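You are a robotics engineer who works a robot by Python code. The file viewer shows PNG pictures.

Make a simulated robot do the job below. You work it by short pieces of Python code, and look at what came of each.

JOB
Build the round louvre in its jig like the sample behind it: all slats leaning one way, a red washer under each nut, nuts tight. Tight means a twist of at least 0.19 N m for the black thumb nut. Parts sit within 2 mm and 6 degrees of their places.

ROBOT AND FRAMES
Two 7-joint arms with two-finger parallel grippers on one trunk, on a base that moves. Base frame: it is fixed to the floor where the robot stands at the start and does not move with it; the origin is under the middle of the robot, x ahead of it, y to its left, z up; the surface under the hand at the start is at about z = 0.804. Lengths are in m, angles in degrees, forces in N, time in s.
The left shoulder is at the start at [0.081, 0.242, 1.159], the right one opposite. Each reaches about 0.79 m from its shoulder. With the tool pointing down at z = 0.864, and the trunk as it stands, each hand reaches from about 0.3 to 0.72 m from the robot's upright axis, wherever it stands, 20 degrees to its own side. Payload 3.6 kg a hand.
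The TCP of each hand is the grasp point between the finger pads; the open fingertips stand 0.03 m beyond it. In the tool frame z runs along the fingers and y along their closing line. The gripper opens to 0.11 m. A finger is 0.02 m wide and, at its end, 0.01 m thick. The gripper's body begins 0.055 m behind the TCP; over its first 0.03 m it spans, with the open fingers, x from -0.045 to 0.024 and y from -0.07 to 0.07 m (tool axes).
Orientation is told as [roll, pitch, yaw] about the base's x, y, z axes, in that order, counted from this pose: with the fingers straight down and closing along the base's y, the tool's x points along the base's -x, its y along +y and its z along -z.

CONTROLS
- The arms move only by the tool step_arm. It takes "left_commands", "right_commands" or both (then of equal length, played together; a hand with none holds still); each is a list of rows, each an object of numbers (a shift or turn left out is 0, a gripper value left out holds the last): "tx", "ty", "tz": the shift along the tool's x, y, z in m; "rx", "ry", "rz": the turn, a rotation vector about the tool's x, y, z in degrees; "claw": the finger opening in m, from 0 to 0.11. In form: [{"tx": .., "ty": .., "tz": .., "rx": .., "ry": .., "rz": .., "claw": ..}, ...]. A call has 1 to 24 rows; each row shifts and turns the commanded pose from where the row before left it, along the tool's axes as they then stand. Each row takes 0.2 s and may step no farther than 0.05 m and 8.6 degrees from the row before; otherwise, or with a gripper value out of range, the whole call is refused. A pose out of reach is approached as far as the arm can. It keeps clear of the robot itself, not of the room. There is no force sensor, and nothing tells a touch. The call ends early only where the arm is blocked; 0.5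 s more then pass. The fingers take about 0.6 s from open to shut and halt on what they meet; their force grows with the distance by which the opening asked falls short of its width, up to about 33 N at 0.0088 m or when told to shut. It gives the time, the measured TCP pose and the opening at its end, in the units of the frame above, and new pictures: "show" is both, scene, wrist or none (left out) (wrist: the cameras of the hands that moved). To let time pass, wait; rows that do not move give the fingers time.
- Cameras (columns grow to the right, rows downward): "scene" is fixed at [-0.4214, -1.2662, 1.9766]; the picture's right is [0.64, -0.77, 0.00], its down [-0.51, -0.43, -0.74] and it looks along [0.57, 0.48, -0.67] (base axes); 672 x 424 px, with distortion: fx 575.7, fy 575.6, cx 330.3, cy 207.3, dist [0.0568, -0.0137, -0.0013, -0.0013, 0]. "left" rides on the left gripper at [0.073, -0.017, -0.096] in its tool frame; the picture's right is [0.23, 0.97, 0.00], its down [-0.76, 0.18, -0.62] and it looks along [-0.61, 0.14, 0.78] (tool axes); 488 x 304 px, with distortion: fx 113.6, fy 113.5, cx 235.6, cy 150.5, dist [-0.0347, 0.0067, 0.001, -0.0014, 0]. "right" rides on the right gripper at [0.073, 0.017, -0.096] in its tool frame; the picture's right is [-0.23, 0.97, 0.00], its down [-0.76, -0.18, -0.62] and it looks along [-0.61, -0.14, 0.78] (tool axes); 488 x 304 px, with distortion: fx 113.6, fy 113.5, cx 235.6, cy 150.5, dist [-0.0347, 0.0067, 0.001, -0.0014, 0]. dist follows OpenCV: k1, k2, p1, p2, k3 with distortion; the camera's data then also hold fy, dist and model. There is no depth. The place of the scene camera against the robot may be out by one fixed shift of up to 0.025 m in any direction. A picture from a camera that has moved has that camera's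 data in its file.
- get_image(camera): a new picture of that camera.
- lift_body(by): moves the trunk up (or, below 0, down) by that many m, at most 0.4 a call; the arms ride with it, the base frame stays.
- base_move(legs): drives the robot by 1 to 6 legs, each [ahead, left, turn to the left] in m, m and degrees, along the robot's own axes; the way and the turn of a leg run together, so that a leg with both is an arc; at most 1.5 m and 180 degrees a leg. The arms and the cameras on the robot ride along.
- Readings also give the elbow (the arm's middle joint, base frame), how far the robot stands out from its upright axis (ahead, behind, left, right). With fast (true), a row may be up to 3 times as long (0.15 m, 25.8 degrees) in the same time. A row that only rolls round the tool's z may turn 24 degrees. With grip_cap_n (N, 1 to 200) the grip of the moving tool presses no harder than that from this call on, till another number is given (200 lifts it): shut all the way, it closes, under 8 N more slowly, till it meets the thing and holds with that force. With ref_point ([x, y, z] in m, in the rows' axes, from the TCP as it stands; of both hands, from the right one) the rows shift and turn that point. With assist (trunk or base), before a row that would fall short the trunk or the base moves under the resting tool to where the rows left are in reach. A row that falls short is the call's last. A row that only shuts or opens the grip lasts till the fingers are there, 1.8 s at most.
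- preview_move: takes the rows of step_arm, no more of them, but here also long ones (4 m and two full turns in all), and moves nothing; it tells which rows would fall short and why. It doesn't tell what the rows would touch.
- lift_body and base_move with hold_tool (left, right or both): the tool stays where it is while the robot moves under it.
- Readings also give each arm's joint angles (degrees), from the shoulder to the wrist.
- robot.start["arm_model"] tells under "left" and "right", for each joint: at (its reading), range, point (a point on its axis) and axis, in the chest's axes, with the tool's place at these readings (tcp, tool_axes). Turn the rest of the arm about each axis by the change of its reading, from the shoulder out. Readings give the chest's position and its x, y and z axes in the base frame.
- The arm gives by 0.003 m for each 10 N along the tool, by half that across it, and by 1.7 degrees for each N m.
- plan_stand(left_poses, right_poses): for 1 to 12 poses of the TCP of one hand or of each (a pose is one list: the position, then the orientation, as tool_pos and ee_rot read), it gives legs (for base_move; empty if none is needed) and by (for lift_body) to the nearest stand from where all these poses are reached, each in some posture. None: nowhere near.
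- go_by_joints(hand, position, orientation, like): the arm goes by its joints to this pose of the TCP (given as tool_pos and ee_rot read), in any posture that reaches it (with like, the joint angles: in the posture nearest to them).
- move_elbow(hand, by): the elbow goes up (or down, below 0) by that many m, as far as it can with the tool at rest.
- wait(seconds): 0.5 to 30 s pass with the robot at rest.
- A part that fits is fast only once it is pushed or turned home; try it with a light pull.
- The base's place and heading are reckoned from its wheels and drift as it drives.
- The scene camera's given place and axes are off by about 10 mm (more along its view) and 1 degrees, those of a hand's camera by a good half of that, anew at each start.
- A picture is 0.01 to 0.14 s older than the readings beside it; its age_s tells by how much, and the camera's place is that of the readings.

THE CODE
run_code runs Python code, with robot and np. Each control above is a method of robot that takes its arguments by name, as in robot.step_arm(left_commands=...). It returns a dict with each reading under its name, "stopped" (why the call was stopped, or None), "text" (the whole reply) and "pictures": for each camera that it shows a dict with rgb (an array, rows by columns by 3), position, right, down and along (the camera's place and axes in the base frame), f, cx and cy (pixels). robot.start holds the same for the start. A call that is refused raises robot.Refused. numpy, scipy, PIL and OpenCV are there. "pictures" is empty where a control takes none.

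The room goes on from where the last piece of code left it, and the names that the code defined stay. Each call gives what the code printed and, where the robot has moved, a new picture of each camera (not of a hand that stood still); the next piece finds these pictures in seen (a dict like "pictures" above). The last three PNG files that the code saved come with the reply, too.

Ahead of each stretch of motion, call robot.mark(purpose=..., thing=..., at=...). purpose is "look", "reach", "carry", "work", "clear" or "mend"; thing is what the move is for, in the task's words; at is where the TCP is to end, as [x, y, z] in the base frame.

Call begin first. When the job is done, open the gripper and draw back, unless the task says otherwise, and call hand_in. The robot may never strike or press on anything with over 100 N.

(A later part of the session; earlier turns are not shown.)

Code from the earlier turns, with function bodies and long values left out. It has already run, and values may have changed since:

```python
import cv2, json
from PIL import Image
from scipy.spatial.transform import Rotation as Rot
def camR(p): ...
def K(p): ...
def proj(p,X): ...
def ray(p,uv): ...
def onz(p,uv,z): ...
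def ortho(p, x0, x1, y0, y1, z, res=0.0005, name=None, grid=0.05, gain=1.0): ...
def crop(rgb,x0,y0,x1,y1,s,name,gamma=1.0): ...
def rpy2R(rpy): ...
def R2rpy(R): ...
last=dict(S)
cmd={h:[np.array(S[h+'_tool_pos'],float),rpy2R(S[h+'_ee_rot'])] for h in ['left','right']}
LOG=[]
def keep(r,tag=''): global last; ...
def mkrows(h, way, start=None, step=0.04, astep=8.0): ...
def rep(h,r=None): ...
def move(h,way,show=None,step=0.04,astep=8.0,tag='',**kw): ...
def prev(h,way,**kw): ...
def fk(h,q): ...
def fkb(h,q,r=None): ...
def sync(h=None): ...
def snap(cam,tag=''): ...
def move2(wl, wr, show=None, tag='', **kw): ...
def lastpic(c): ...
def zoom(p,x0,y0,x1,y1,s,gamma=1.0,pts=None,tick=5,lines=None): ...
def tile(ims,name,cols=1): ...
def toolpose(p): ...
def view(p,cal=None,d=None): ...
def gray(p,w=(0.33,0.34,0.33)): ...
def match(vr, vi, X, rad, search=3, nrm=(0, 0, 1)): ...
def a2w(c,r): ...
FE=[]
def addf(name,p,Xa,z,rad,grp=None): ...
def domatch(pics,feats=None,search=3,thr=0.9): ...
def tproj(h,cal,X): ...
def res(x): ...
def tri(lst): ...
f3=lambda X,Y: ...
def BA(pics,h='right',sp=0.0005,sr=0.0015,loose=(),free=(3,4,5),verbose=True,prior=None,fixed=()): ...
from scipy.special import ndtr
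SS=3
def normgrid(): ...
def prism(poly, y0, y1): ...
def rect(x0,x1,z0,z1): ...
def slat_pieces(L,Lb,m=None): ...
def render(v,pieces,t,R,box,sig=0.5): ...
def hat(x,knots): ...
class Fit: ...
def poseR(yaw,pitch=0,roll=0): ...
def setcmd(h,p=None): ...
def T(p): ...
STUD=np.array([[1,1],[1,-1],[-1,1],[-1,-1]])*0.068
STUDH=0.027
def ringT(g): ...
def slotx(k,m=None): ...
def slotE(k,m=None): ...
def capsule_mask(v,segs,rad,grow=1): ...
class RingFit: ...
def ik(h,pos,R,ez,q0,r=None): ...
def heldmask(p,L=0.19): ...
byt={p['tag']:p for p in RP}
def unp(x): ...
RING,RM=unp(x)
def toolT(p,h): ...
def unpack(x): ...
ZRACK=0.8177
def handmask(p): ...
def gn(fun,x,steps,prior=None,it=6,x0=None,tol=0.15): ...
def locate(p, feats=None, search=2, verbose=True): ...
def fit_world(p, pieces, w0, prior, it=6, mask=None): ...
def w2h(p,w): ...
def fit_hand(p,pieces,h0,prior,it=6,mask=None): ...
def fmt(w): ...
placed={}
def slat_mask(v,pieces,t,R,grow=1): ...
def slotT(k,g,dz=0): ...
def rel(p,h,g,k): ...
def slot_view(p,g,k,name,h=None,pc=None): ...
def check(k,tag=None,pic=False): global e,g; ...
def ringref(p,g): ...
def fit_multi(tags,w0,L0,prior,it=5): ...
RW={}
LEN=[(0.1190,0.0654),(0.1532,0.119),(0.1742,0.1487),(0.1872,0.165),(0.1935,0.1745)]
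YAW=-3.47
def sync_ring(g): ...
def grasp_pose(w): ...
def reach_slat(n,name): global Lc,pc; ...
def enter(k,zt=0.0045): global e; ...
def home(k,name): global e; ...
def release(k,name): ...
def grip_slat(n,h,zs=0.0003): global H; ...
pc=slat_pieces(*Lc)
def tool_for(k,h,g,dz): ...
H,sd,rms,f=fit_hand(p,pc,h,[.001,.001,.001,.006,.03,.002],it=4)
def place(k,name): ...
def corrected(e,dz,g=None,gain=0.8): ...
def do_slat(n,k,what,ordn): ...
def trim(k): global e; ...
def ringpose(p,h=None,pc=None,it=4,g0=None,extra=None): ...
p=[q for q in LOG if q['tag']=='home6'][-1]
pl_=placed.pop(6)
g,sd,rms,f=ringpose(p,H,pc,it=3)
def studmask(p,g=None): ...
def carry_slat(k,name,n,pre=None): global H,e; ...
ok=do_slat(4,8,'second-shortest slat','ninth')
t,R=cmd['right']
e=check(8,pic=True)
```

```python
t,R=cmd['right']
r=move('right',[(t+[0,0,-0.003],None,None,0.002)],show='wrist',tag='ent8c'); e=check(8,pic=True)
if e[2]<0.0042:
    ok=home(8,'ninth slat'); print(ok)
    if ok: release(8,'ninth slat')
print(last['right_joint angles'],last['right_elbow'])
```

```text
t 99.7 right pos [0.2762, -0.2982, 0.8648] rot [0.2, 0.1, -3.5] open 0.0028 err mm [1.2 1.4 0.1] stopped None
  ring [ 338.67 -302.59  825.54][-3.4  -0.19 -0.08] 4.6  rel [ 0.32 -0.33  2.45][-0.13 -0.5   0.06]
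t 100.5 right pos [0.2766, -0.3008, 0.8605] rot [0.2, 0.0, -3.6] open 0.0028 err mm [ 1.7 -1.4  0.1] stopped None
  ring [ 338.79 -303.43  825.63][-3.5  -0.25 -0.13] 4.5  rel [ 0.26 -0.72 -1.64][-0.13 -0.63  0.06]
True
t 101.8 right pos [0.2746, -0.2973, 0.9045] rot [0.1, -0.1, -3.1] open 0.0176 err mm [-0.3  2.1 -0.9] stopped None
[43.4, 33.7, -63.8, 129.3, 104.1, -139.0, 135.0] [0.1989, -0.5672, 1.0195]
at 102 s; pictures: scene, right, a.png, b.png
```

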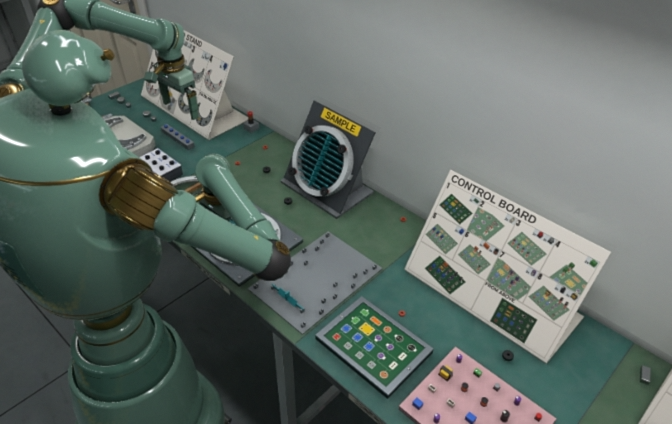

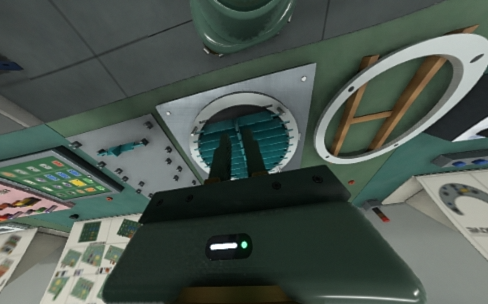

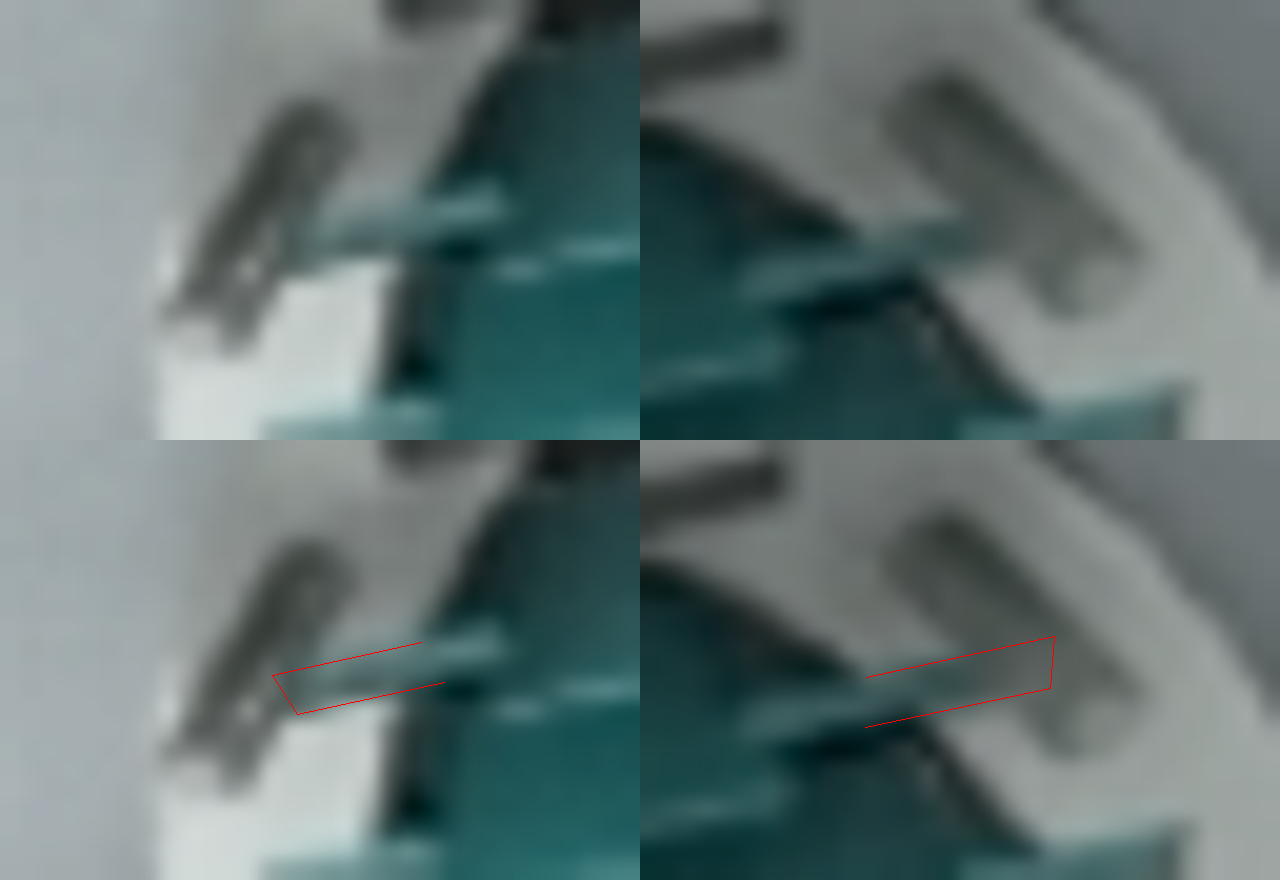

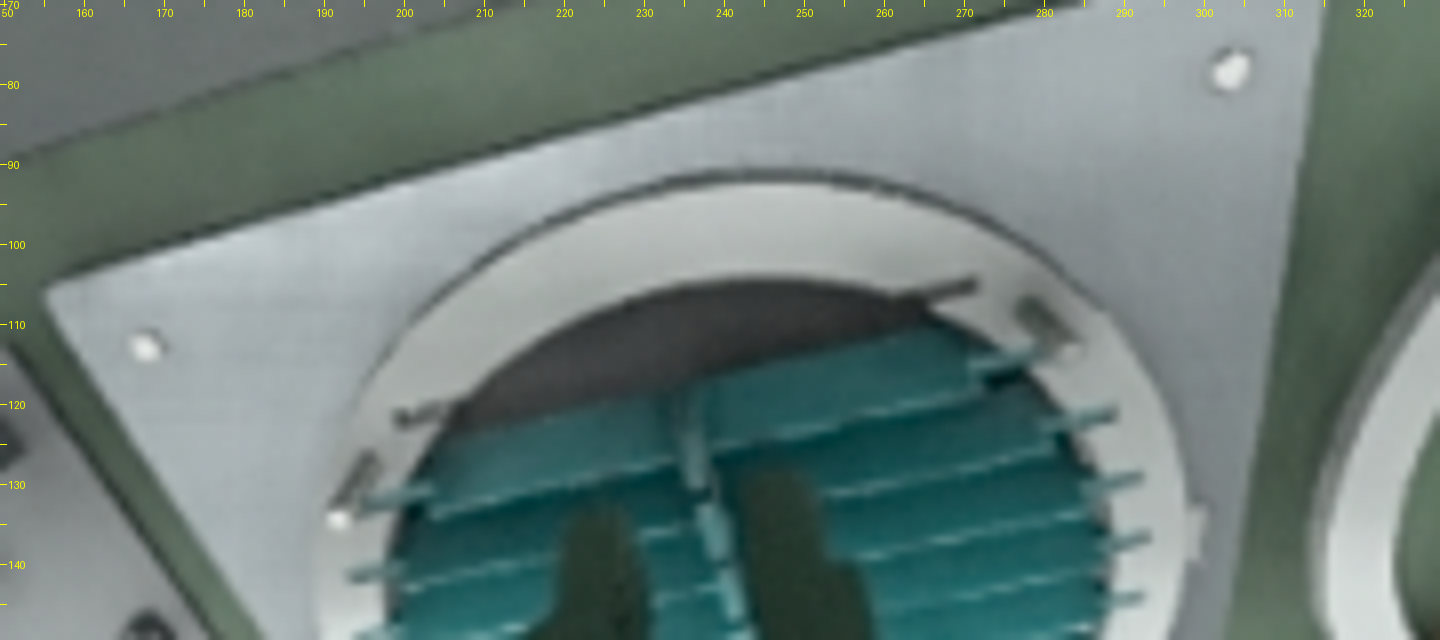

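```python
RW[2]=np.r_[0.2642,-0.5492,ZRACK,np.radians(YAW),0,0,LEN[0]]
rows,_=mkrows('right',[([0.262,-0.51,0.90],[0,0,YAW]),([0.262,-0.549,0.855],None),([0.262,-0.549,0.89],None),([0.262,-0.515,0.914],None),([0.261,-0.32,0.914],None),([0.261,-0.298,0.86],None)],step=0.06)
tx=robot.preview_move(right_commands=rows)['text']; print(tx)
if 'every row' in tx:
    ok=do_slat(2,9,'shortest slat','last'); print(ok); print(last['right_joint angles'],last['right_elbow'])
```

```text
every row is in reach
t 104.1 right pos [0.2601, -0.5494, 0.8578] rot [0.4, 0.0, -3.6] open 0.0176 err mm [-2.1 -0.8  2.9] stopped None
  locate at2 22 d mm [ 0.87 -0.37 -0.4 ] deg [-0.01  0.08  0.03] med 0.037
  slat [ 264.76 -549.27  817.7 ][-3.56 -0.69 -0.  ] 3.2 in hand [-3.26 -0.23 39.57][ 0.02 -0.74 -0.28]
t 104.7 right pos [0.2622, -0.5484, 0.8568] rot [0.4, 0.1, -3.6] open 0.003 err mm [-1.3  0.2  4.3] stopped None
  locate grip2 22 d mm [ 0.72 -0.32 -0.98] deg [-0.01  0.02  0.04] med 0.036
  slat [ 265.18 -549.38  817.91][-3.57 -0.75 -0.  ] 3.1 in hand [-2.59 -0.73 37.85][ 0.04 -0.86 -0.28]
t 107.9 right pos [0.2593, -0.2992, 0.8721] rot [0.3, -0.1, -3.6] open 0.003 err mm [-1.3  0.2 -1.6] stopped None
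  in hand [-2.37 -0.71 37.79][ 0.05 -0.32 -0.29] 3.9
  ring [ 338.8  -303.39  825.19][-3.47 -0.18  0.05] 4.2  rel [-0.25 -1.53  8.36][-0.11 -0.79 -0.08]
t 109.0 right pos [0.2596, -0.2987, 0.8693] rot [0.3, 0.0, -3.6] open 0.003 err mm [-1.4 -0.5 -0.6] stopped None
  ring [ 338.6  -303.77  825.76][-3.52 -0.14 -0.11] 4.3  rel [ 0.17 -0.79  5.19][-0.05 -0.76  0.04]
t 109.8 right pos [0.2597, -0.298, 0.8613] rot [0.3, 0.0, -3.6] open 0.003 err mm [-1.4 -0.2 -1.6] stopped None
  ring [ 337.95 -302.93  824.94][-3.4  -0.13 -0.01] 4.5  rel [ 0.21  0.01 -1.35][-0.17 -0.76 -0.01]
t 111.1 right pos [0.2583, -0.297, 0.9078] rot [0.2, -0.2, -3.5] open 0.0178 err mm [-2.8  0.8 -0.1] stopped None
True
[43.6, 34.1, -65.6, 132.5, 105.2, -140.2, 139.7] [0.1968, -0.5694, 1.0209]
at 111 s; pictures: scene, right, a.png, b.png
```

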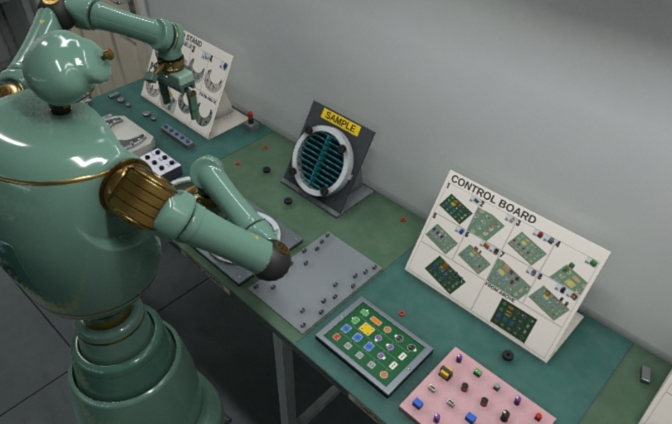

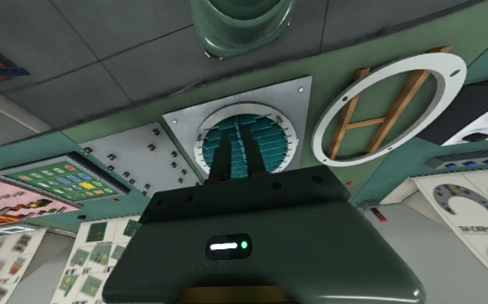

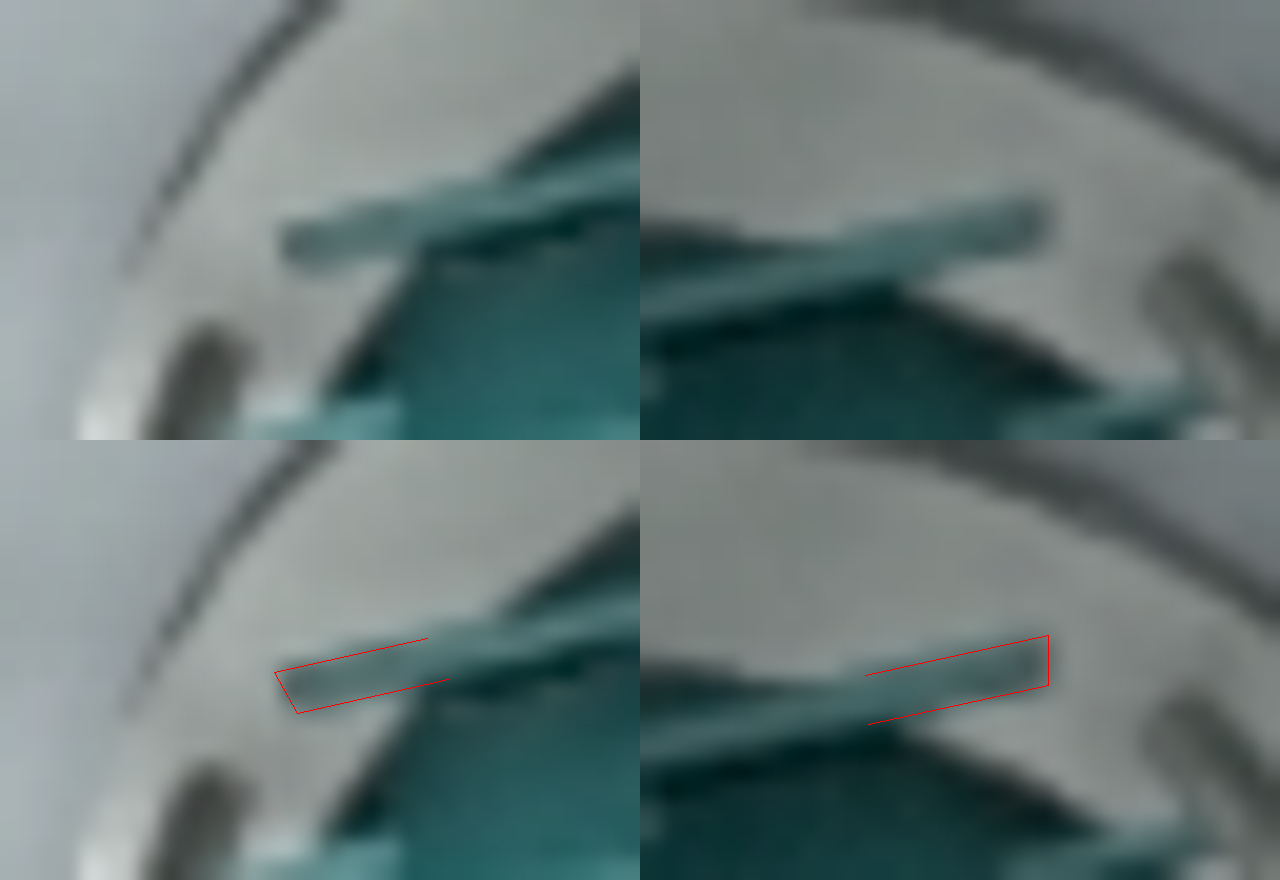

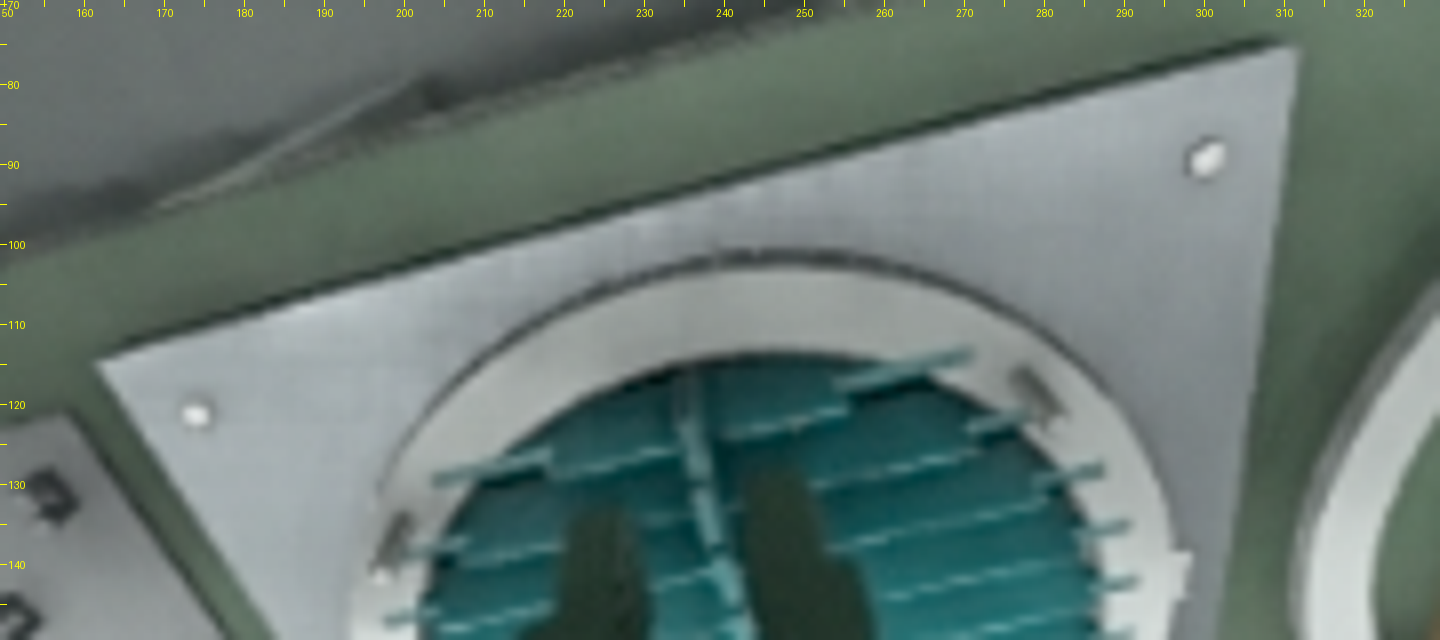

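```python
def setref(p,g):
    t,R=ringref(p,g); p['d']=np.r_[t-p['tp0'],Rot.from_matrix(R@p['tR0'].T).as_rotvec()]
allp=dict(placed)
for k in range(10):
    p=[q for q in LOG if q['tag']=='up%d'%k][-1]; byt['up%d'%k]=p
    placed.clear(); placed.update({j:allp[j] for j in range(k+1)})
    g,sd,rms,f=ringpose(p,it=3); setref(p,g)
placed.update(allp)
ims=[Image.fromarray(ortho(view(byt[k]),0.22,0.48,-0.19,0.08,0.826,0.0005)) for k in ('up9','up5','up0','high6a')]
tile(ims,'a.png',2)
tile([zoom(byt['up8'],305,5,488,170,8,0.9)],'b.png')
```

```text
at 111 s; pictures: a.png, b.png
```

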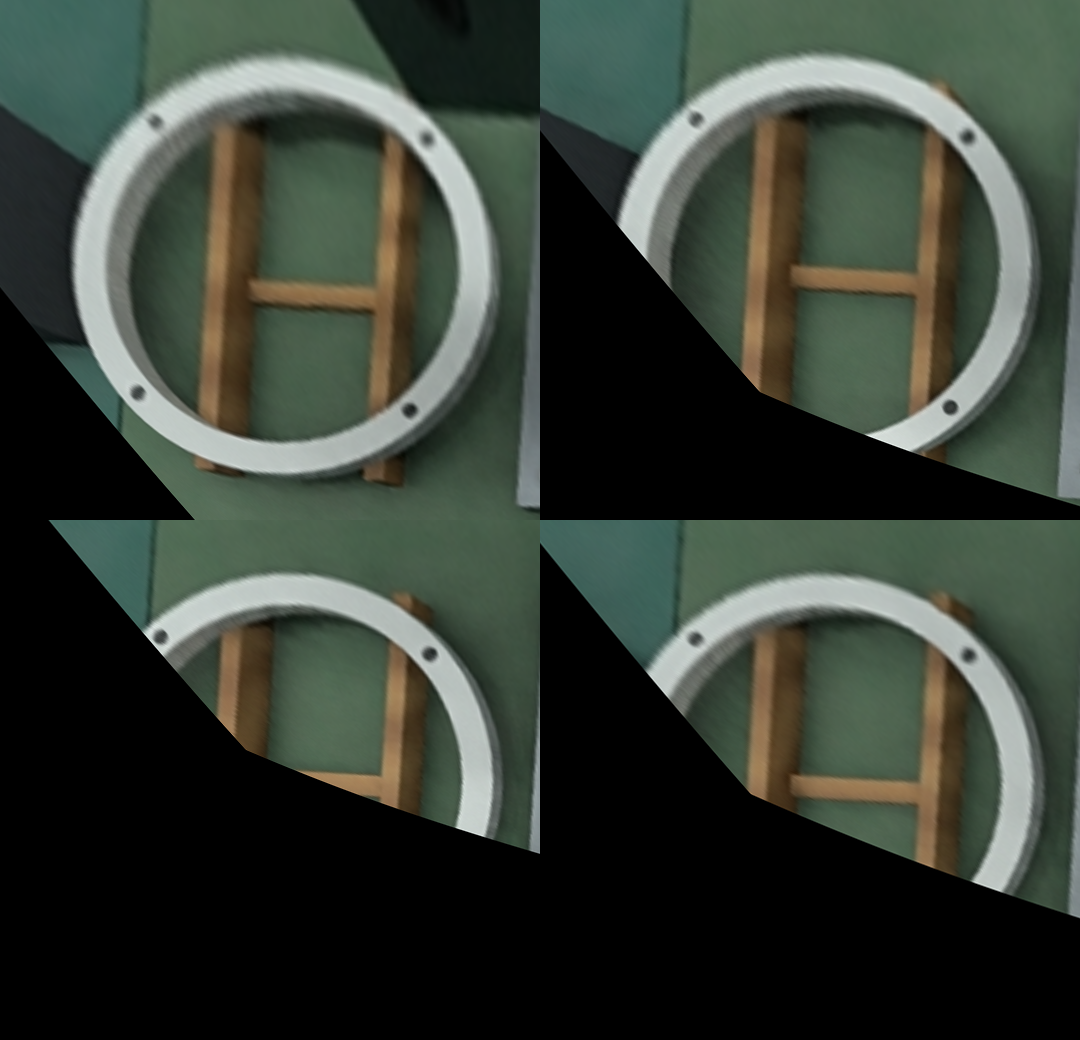

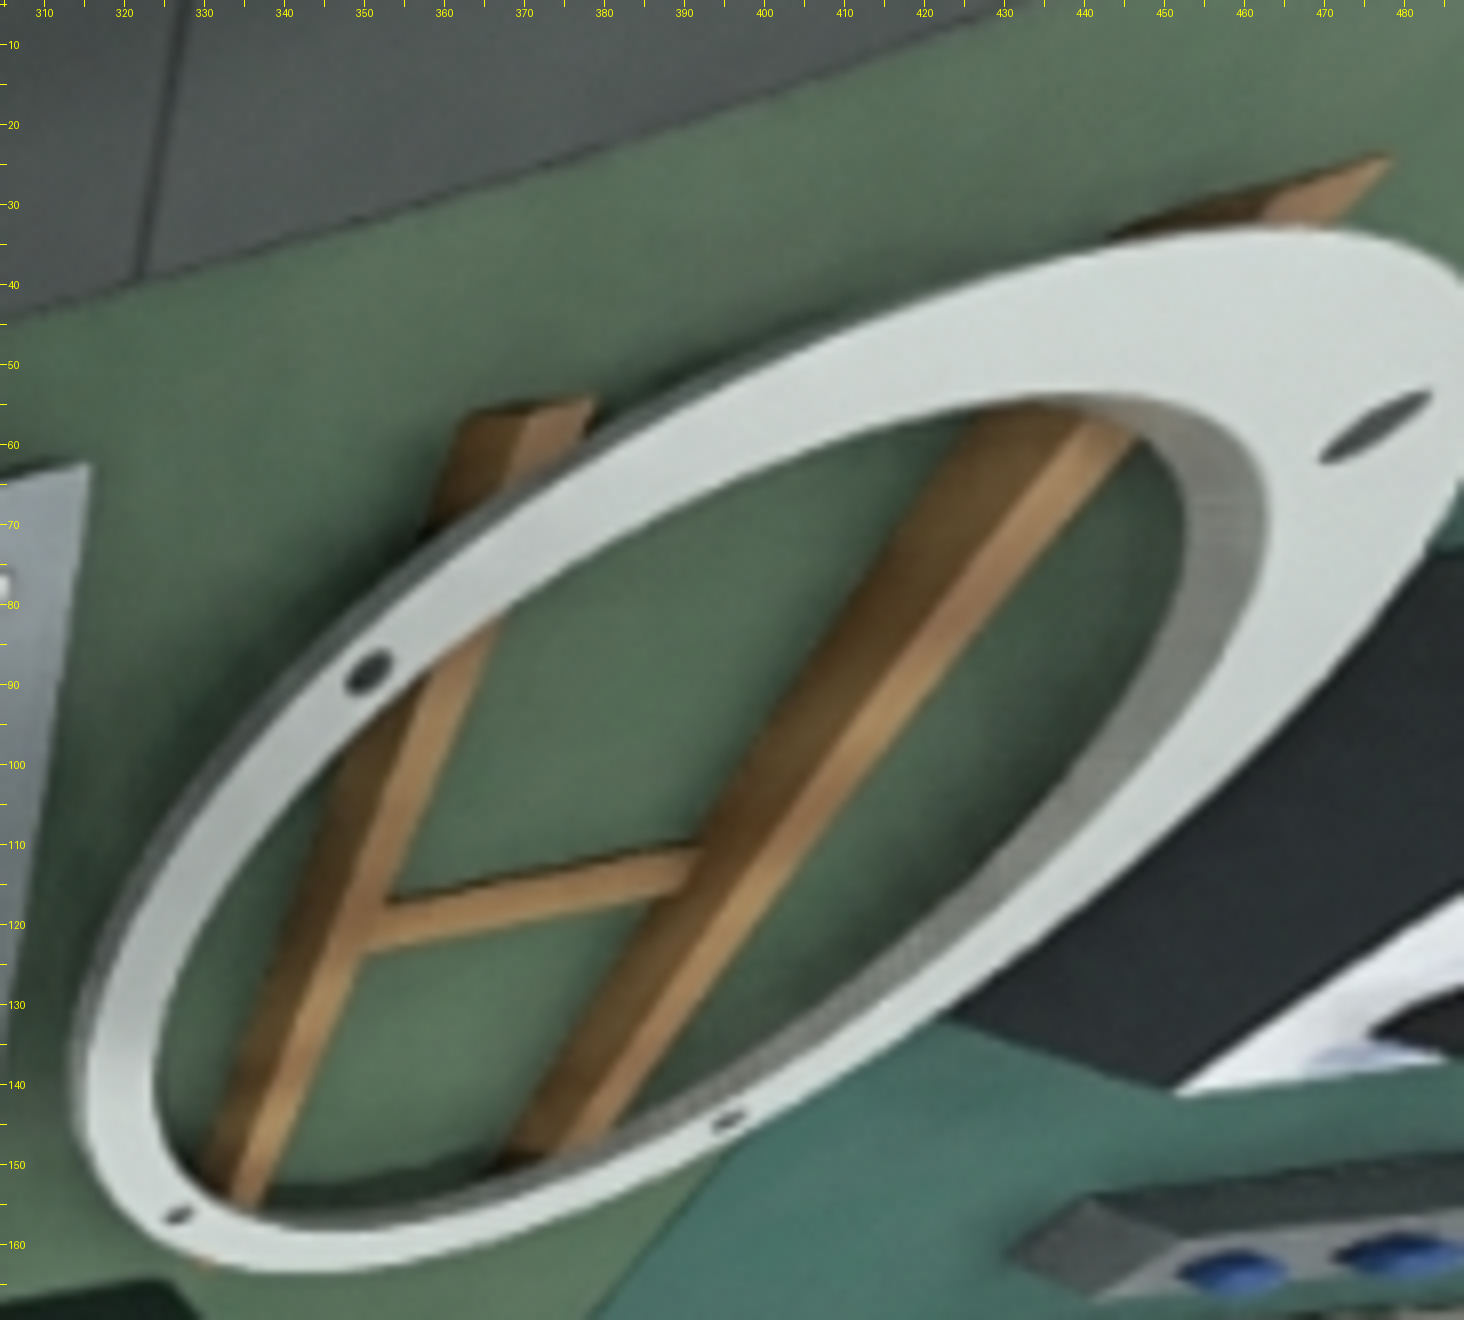

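```python
class CoverFit(RingFit):
    def __init__(s,v,g,m,mask):
        global STUD
        keepS=STUD; STUD=np.zeros((0,2)); m=dict(m,pitch=0.05)
        try: RingFit.__init__(s,v,g,m,mask)
        finally: STUD=keepS
        k=(s.P[:,0]>0)*1+2*(s.P[:,1]>0); s.K=np.eye(20)[k]
    def cov(s,g,m):
        P=s.plane(g); r=np.hypot(P[...,0],P[...,1]); d=np.hypot(np.abs(P[...,0])-m['hx'],np.abs(P[...,1])-m['hy'])
        slot=ndtr((m['hr']-d)/(0.5*(s.sx+s.sy)))
        ins=ndtr((m['Ri']-r)/s.sr); out=ndtr((r-m['Ro'])/s.sr); an=np.clip(1-ins-out,0,1); x0,y0,x1,y1=s.box
        f=lambda c:cv2.resize(cv2.GaussianBlur(c.astype(np.float32),(0,0),0.5*SS),(x1-x0,y1-y0),interpolation=cv2.INTER_AREA)
        return f(an*(1-slot)),f(ins),f(an*slot),f(out)
def blue(v): v=dict(v); v['rgb']=np.repeat(v['rgb'][...,2:],3,-1); return v
def unp(x): return np.r_[x[:4],0,0],dict(Ro=x[4],Ri=x[5],hx=x[6],hy=x[7],hr=x[8])
x=np.array([0.3475,-0.0595,0.823,np.radians(-3.7),0.106,0.090,0.069,0.069,0.0036]); st=np.array([1e-4]*9); st[3]=0.001
use=['up9','up7','up5','up2','up0','high6a','high6b','in1']
for k_ in range(2):
    CF=[CoverFit(blue(view(byt[k])),*unp(x),handmask(byt[k])) for k in use]
    x,sd,rms=gn(lambda x,u:np.concatenate([f.res(*unp(x),u) for f in CF]),x,st,st*50,it=5); print(np.round(x,5),np.round(sd*1000,2),rms)
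COV,CM=unp(x)
# thickness: overlay lower edges
p=byt['up8']; v=view(p); th=np.linspace(0,2*np.pi,200); t,R=ringT(COV)
L=[proj(v,t+np.c_[CM['Ri']*np.cos(th),CM['Ri']*np.sin(th),np.full(200,-dz)]) for dz in (0,0.004,0.008)]
tile([zoom(p,410,45,480,130,11,0.9,lines=L)],'a.png')
ims=[]
t,R=ringT(RING)
for tag in ('up0','up3','up6','high6b','in1'):
    for q in STUD:
        v=view(byt[tag]); X=np.array([t+R@np.r_[q,z] for z in (0,0.025)]); uv=proj(v,X); c=uv.mean(0)
        x0,y0=int(np.clip(c[0]-17,0,454)),int(np.clip(c[1]-12,0,280))
        ims.append(zoom(byt[tag],x0,y0,x0+34,y0+24,10,0.9,pts=uv,tick=0))
tile(ims,'b.png',4)
```

```text
[ 0.34907 -0.05778  0.82276 -0.06381  0.10626  0.09003  0.06935  0.06911
  0.00334] [0.02 0.04 0.03 0.42 0.02 0.01 0.04 0.04 0.04] 4.593046170458825
[ 0.34974 -0.05749  0.82259 -0.06535  0.10594  0.0899   0.06895  0.06917
  0.00346] [0.02 0.04 0.03 0.35 0.02 0.01 0.03 0.04 0.03] 4.595663899959095
at 111 s; pictures: a.png, b.png
```

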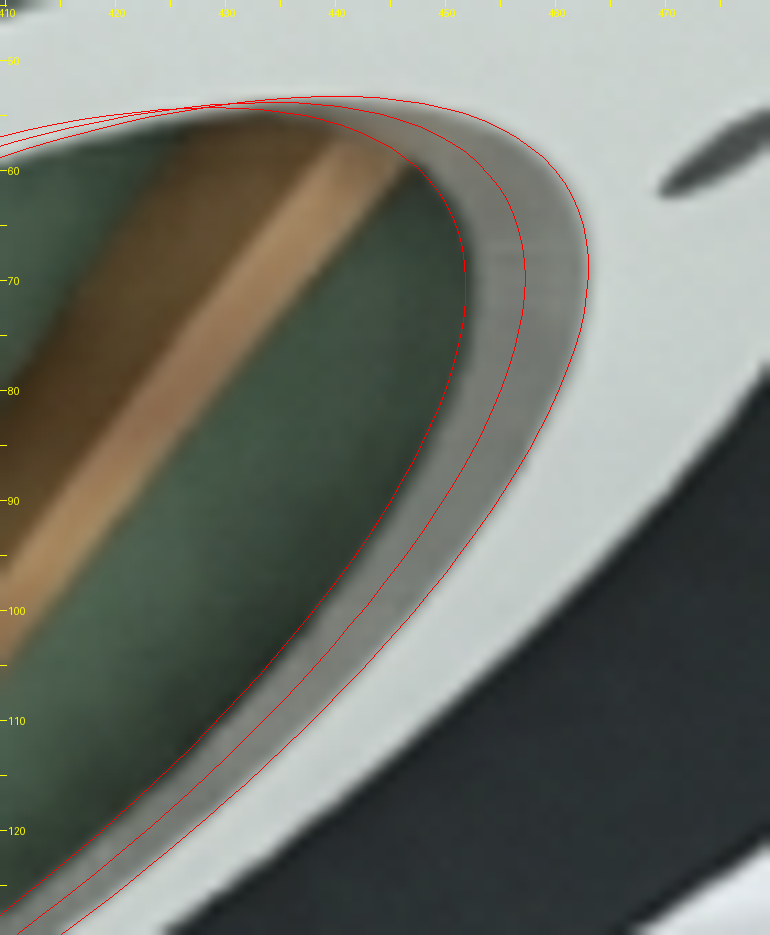

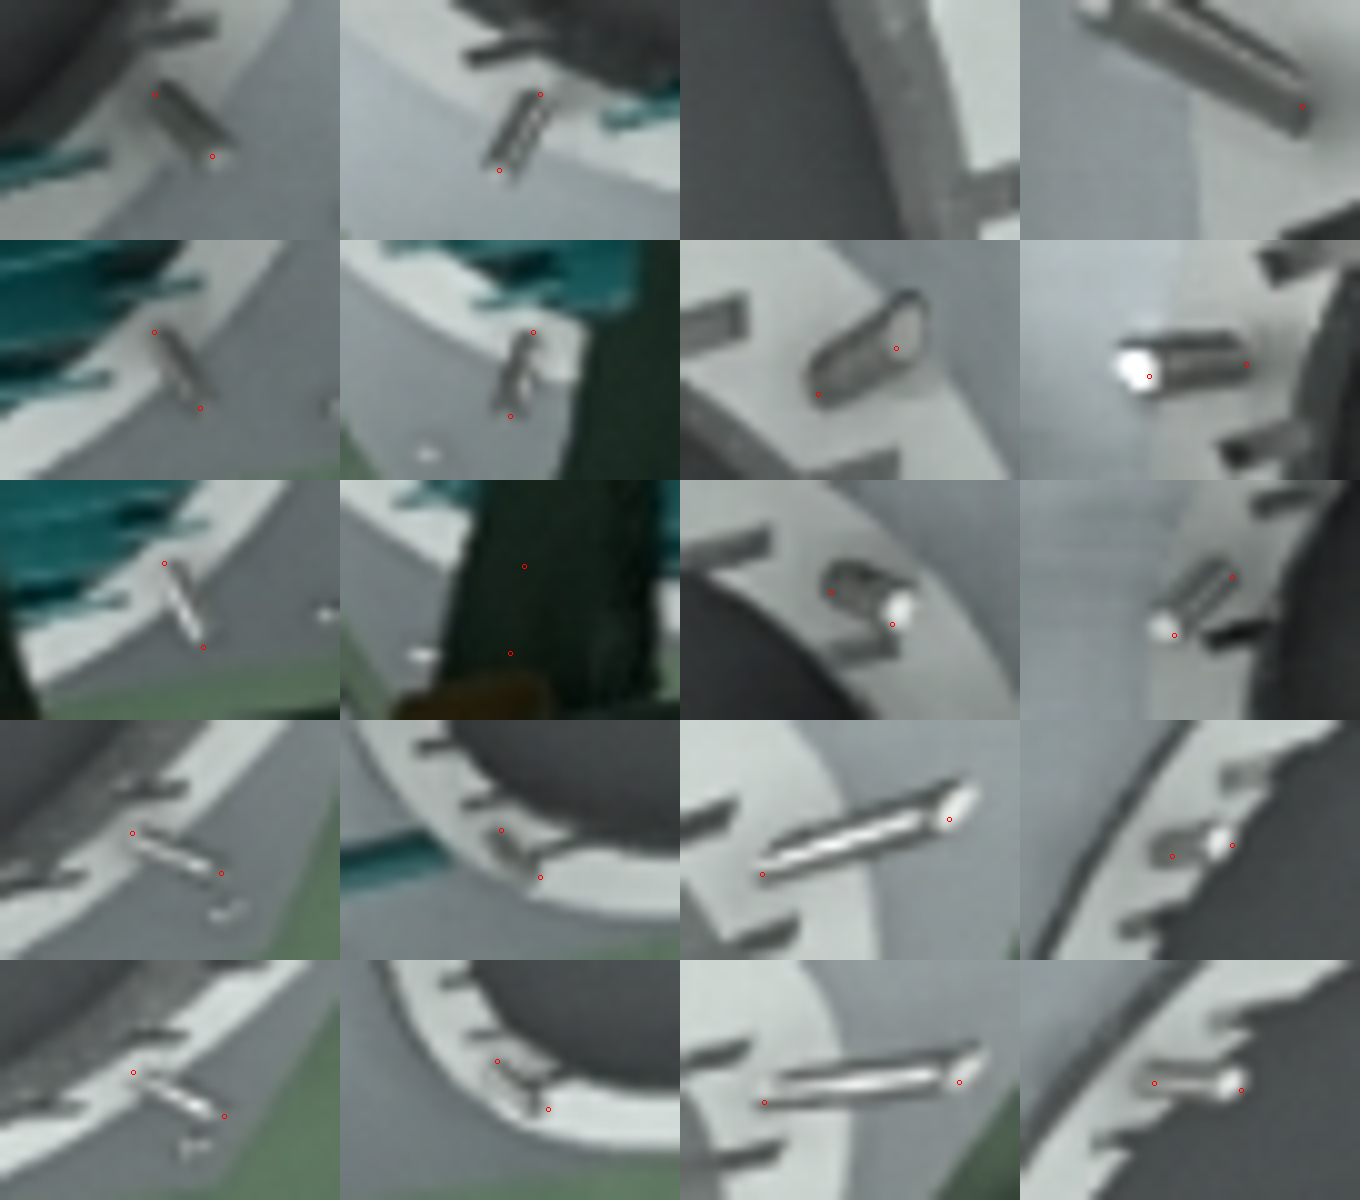

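```python
STUD=np.array([[1,1],[1,-1],[-1,1],[-1,-1]])*0.0693
def circ(c,r,R=np.eye(3),n=40):
    th=np.linspace(0,2*np.pi,n); return np.array(c)+np.c_[r*np.cos(th),r*np.sin(th),0*th]@R.T
ims=[]; t,R=ringT(RING)
for tag,qi in (('up3',2),('up3',3),('up2',3),('up2',2),('mid6',2),('mid6',3),('high6b',2),('up6',2),('at6',1),('up0',0),('up0',1),('up9',3)):
    q=STUD[qi]; v=view(byt[tag]); L=[proj(v,circ(t+R@np.r_[q,z],0.0028)) for z in (0,0.0245)]; c=np.mean(L,(0,1))
    x0,y0=int(np.clip(c[0]-17,0,454)),int(np.clip(c[1]-12,0,280))
    ims.append(zoom(byt[tag],x0,y0,x0+34,y0+24,14,0.9,lines=L,tick=0))
tile(ims,'b.png',3)
# reach for the cover's right rim and its place
q0=last['right_joint angles']
for P,yaw in (([0.3433,-0.155,0.844],-3.7),([0.3433,-0.155,0.89],-3.7),([0.333,-0.401,0.89],-3.5)):
    for ez in (1.02,1.08):
        q,c,el=ik('right',np.array(P),rpy2R([0,0,yaw]),ez,q0); print(P,np.round(q),round(c,1),np.round(el,2))
prev('right',[([0.33,-0.17,0.90],[0,0,-3.7]),([0.3433,-0.155,0.844],None),([0.3433,-0.155,0.89],None),([0.333,-0.401,0.89],None),([0.333,-0.401,0.858],None)])
```

```text
[0.3433, -0.155, 0.844] [  53.    7.  -75.   92.   87. -119.  120.] 0.0 [ 0.25 -0.43  1.02]
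[0.3433, -0.155, 0.844] [  68.    9.  -93.   92.   93. -101.  120.] 0.0 [ 0.3  -0.44  1.08]
[0.3433, -0.155, 0.89] [  52.    6.  -68.   97.   96. -135.  129.] 0.0 [ 0.25 -0.42  1.02]
[0.3433, -0.155, 0.89] [  67.   10.  -85.   97.   99. -114.  126.] 0.0 [ 0.29 -0.44  1.08]
[0.333, -0.401, 0.89] [  32.   42.  -42.  121.  100. -134.  106.] 0.0 [ 0.15 -0.61  1.02]
[0.333, -0.401, 0.89] [  49.   51.  -64.  121.   97. -114.  103.] 0.0 [ 0.18 -0.64  1.08]
every row is in reach
at 111 s; pictures: scene, b.png
```

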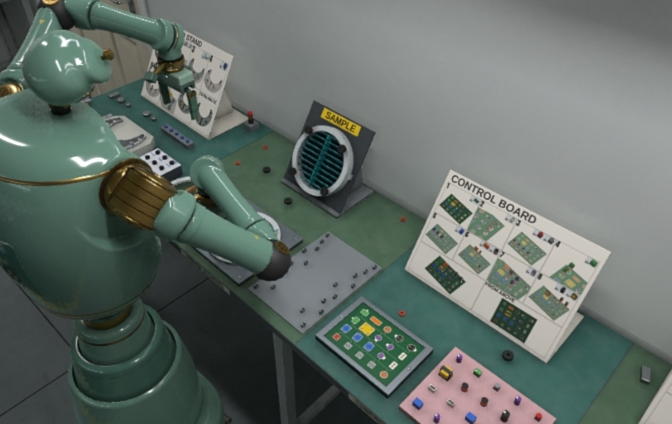

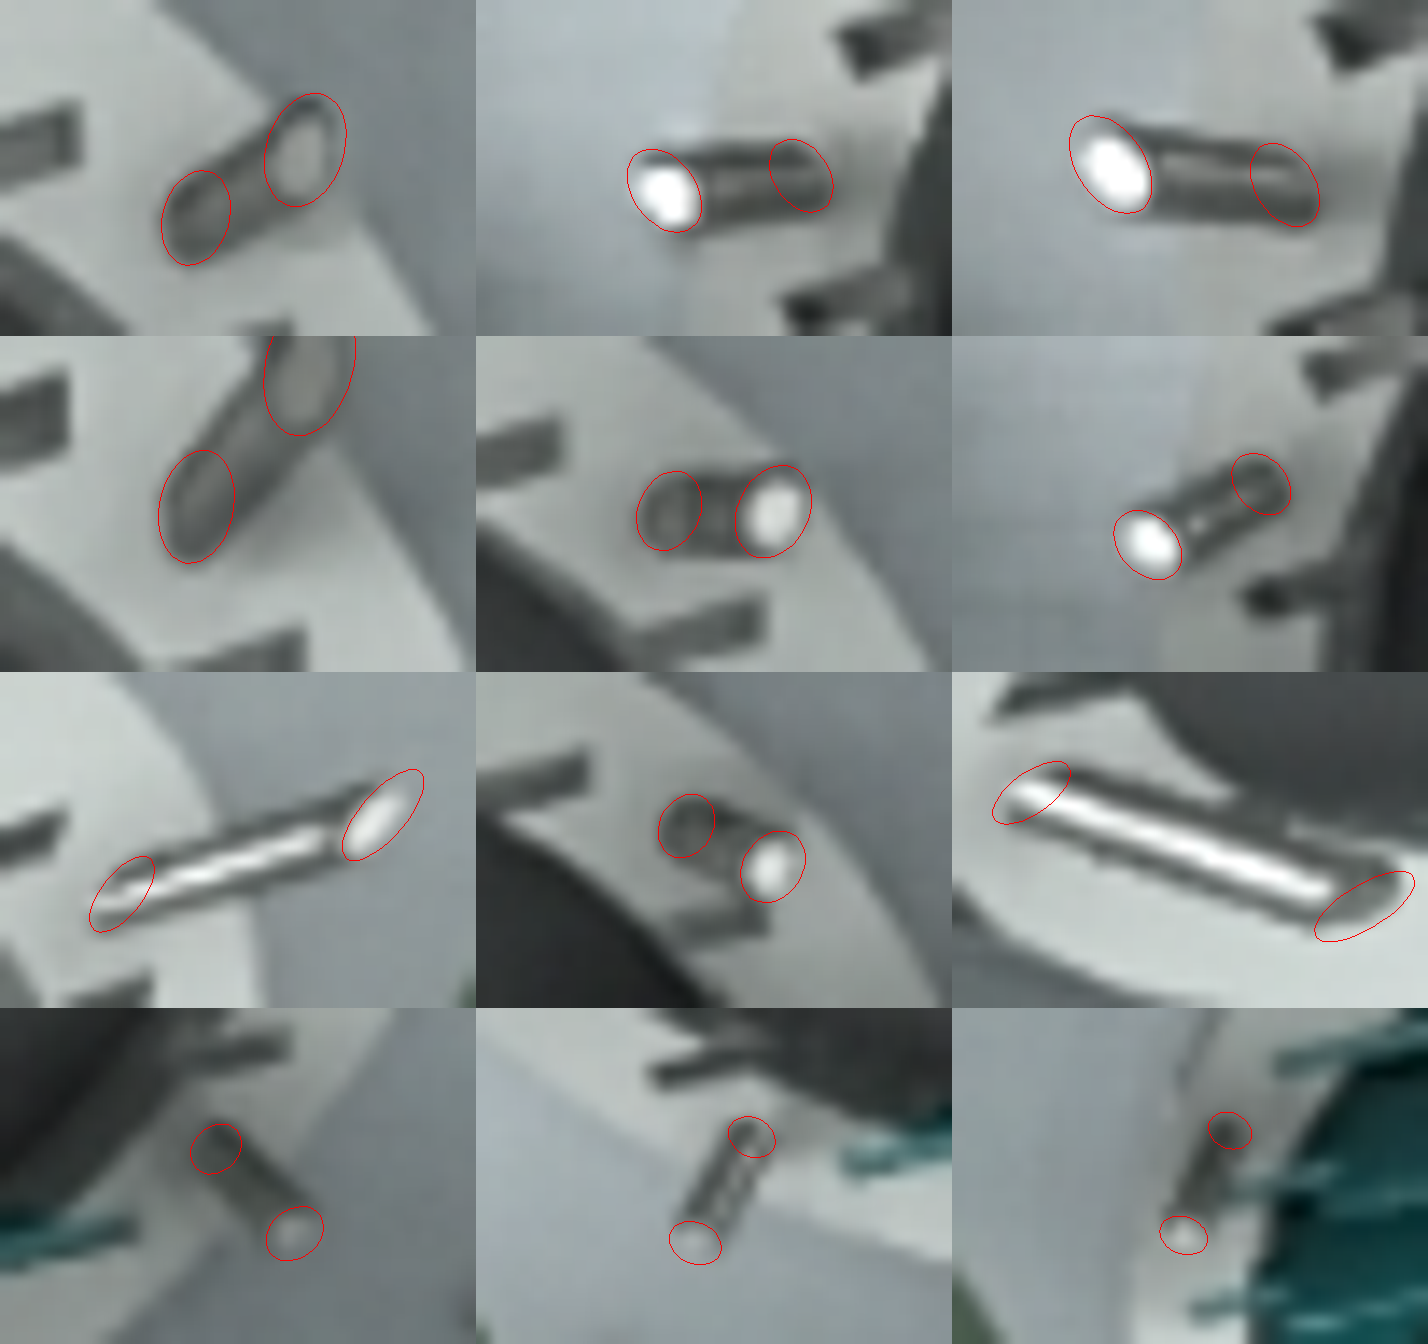

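```python
for f in FE:
    if f['name'][0] in 'wn': print(f['name'],np.round(f['X'],4))
LP=[p for p in LOG if p['cam']=='left']; print([p['tag'] for p in LP])
tile([zoom(byt['over10'],0,90,200,304,4,0.6),zoom(byt['over10'],290,90,488,304,4,0.6)],'a.png',2)
tile([zoom(byt['up0'],250,130,488,304,6,0.6)],'b.png')
ps=snap('scene')
tile([zoom(ps,225,95,445,245,7,0.6)],'c.png')
```

```text
w3 [ 0.4228 -0.7982  0.8041]
w1 [ 0.5785 -0.0185  0.804 ]
w2 [ 0.7039 -0.0205  0.8041]
n1 [ 0.5466 -0.2814  0.8081]
n2 [ 0.6138 -0.1185  0.808 ]
n3 [ 0.4818 -1.062   0.8081]
['start', 'stand1', 'in1']
at 111 s; pictures: a.png, b.png, c.png
```

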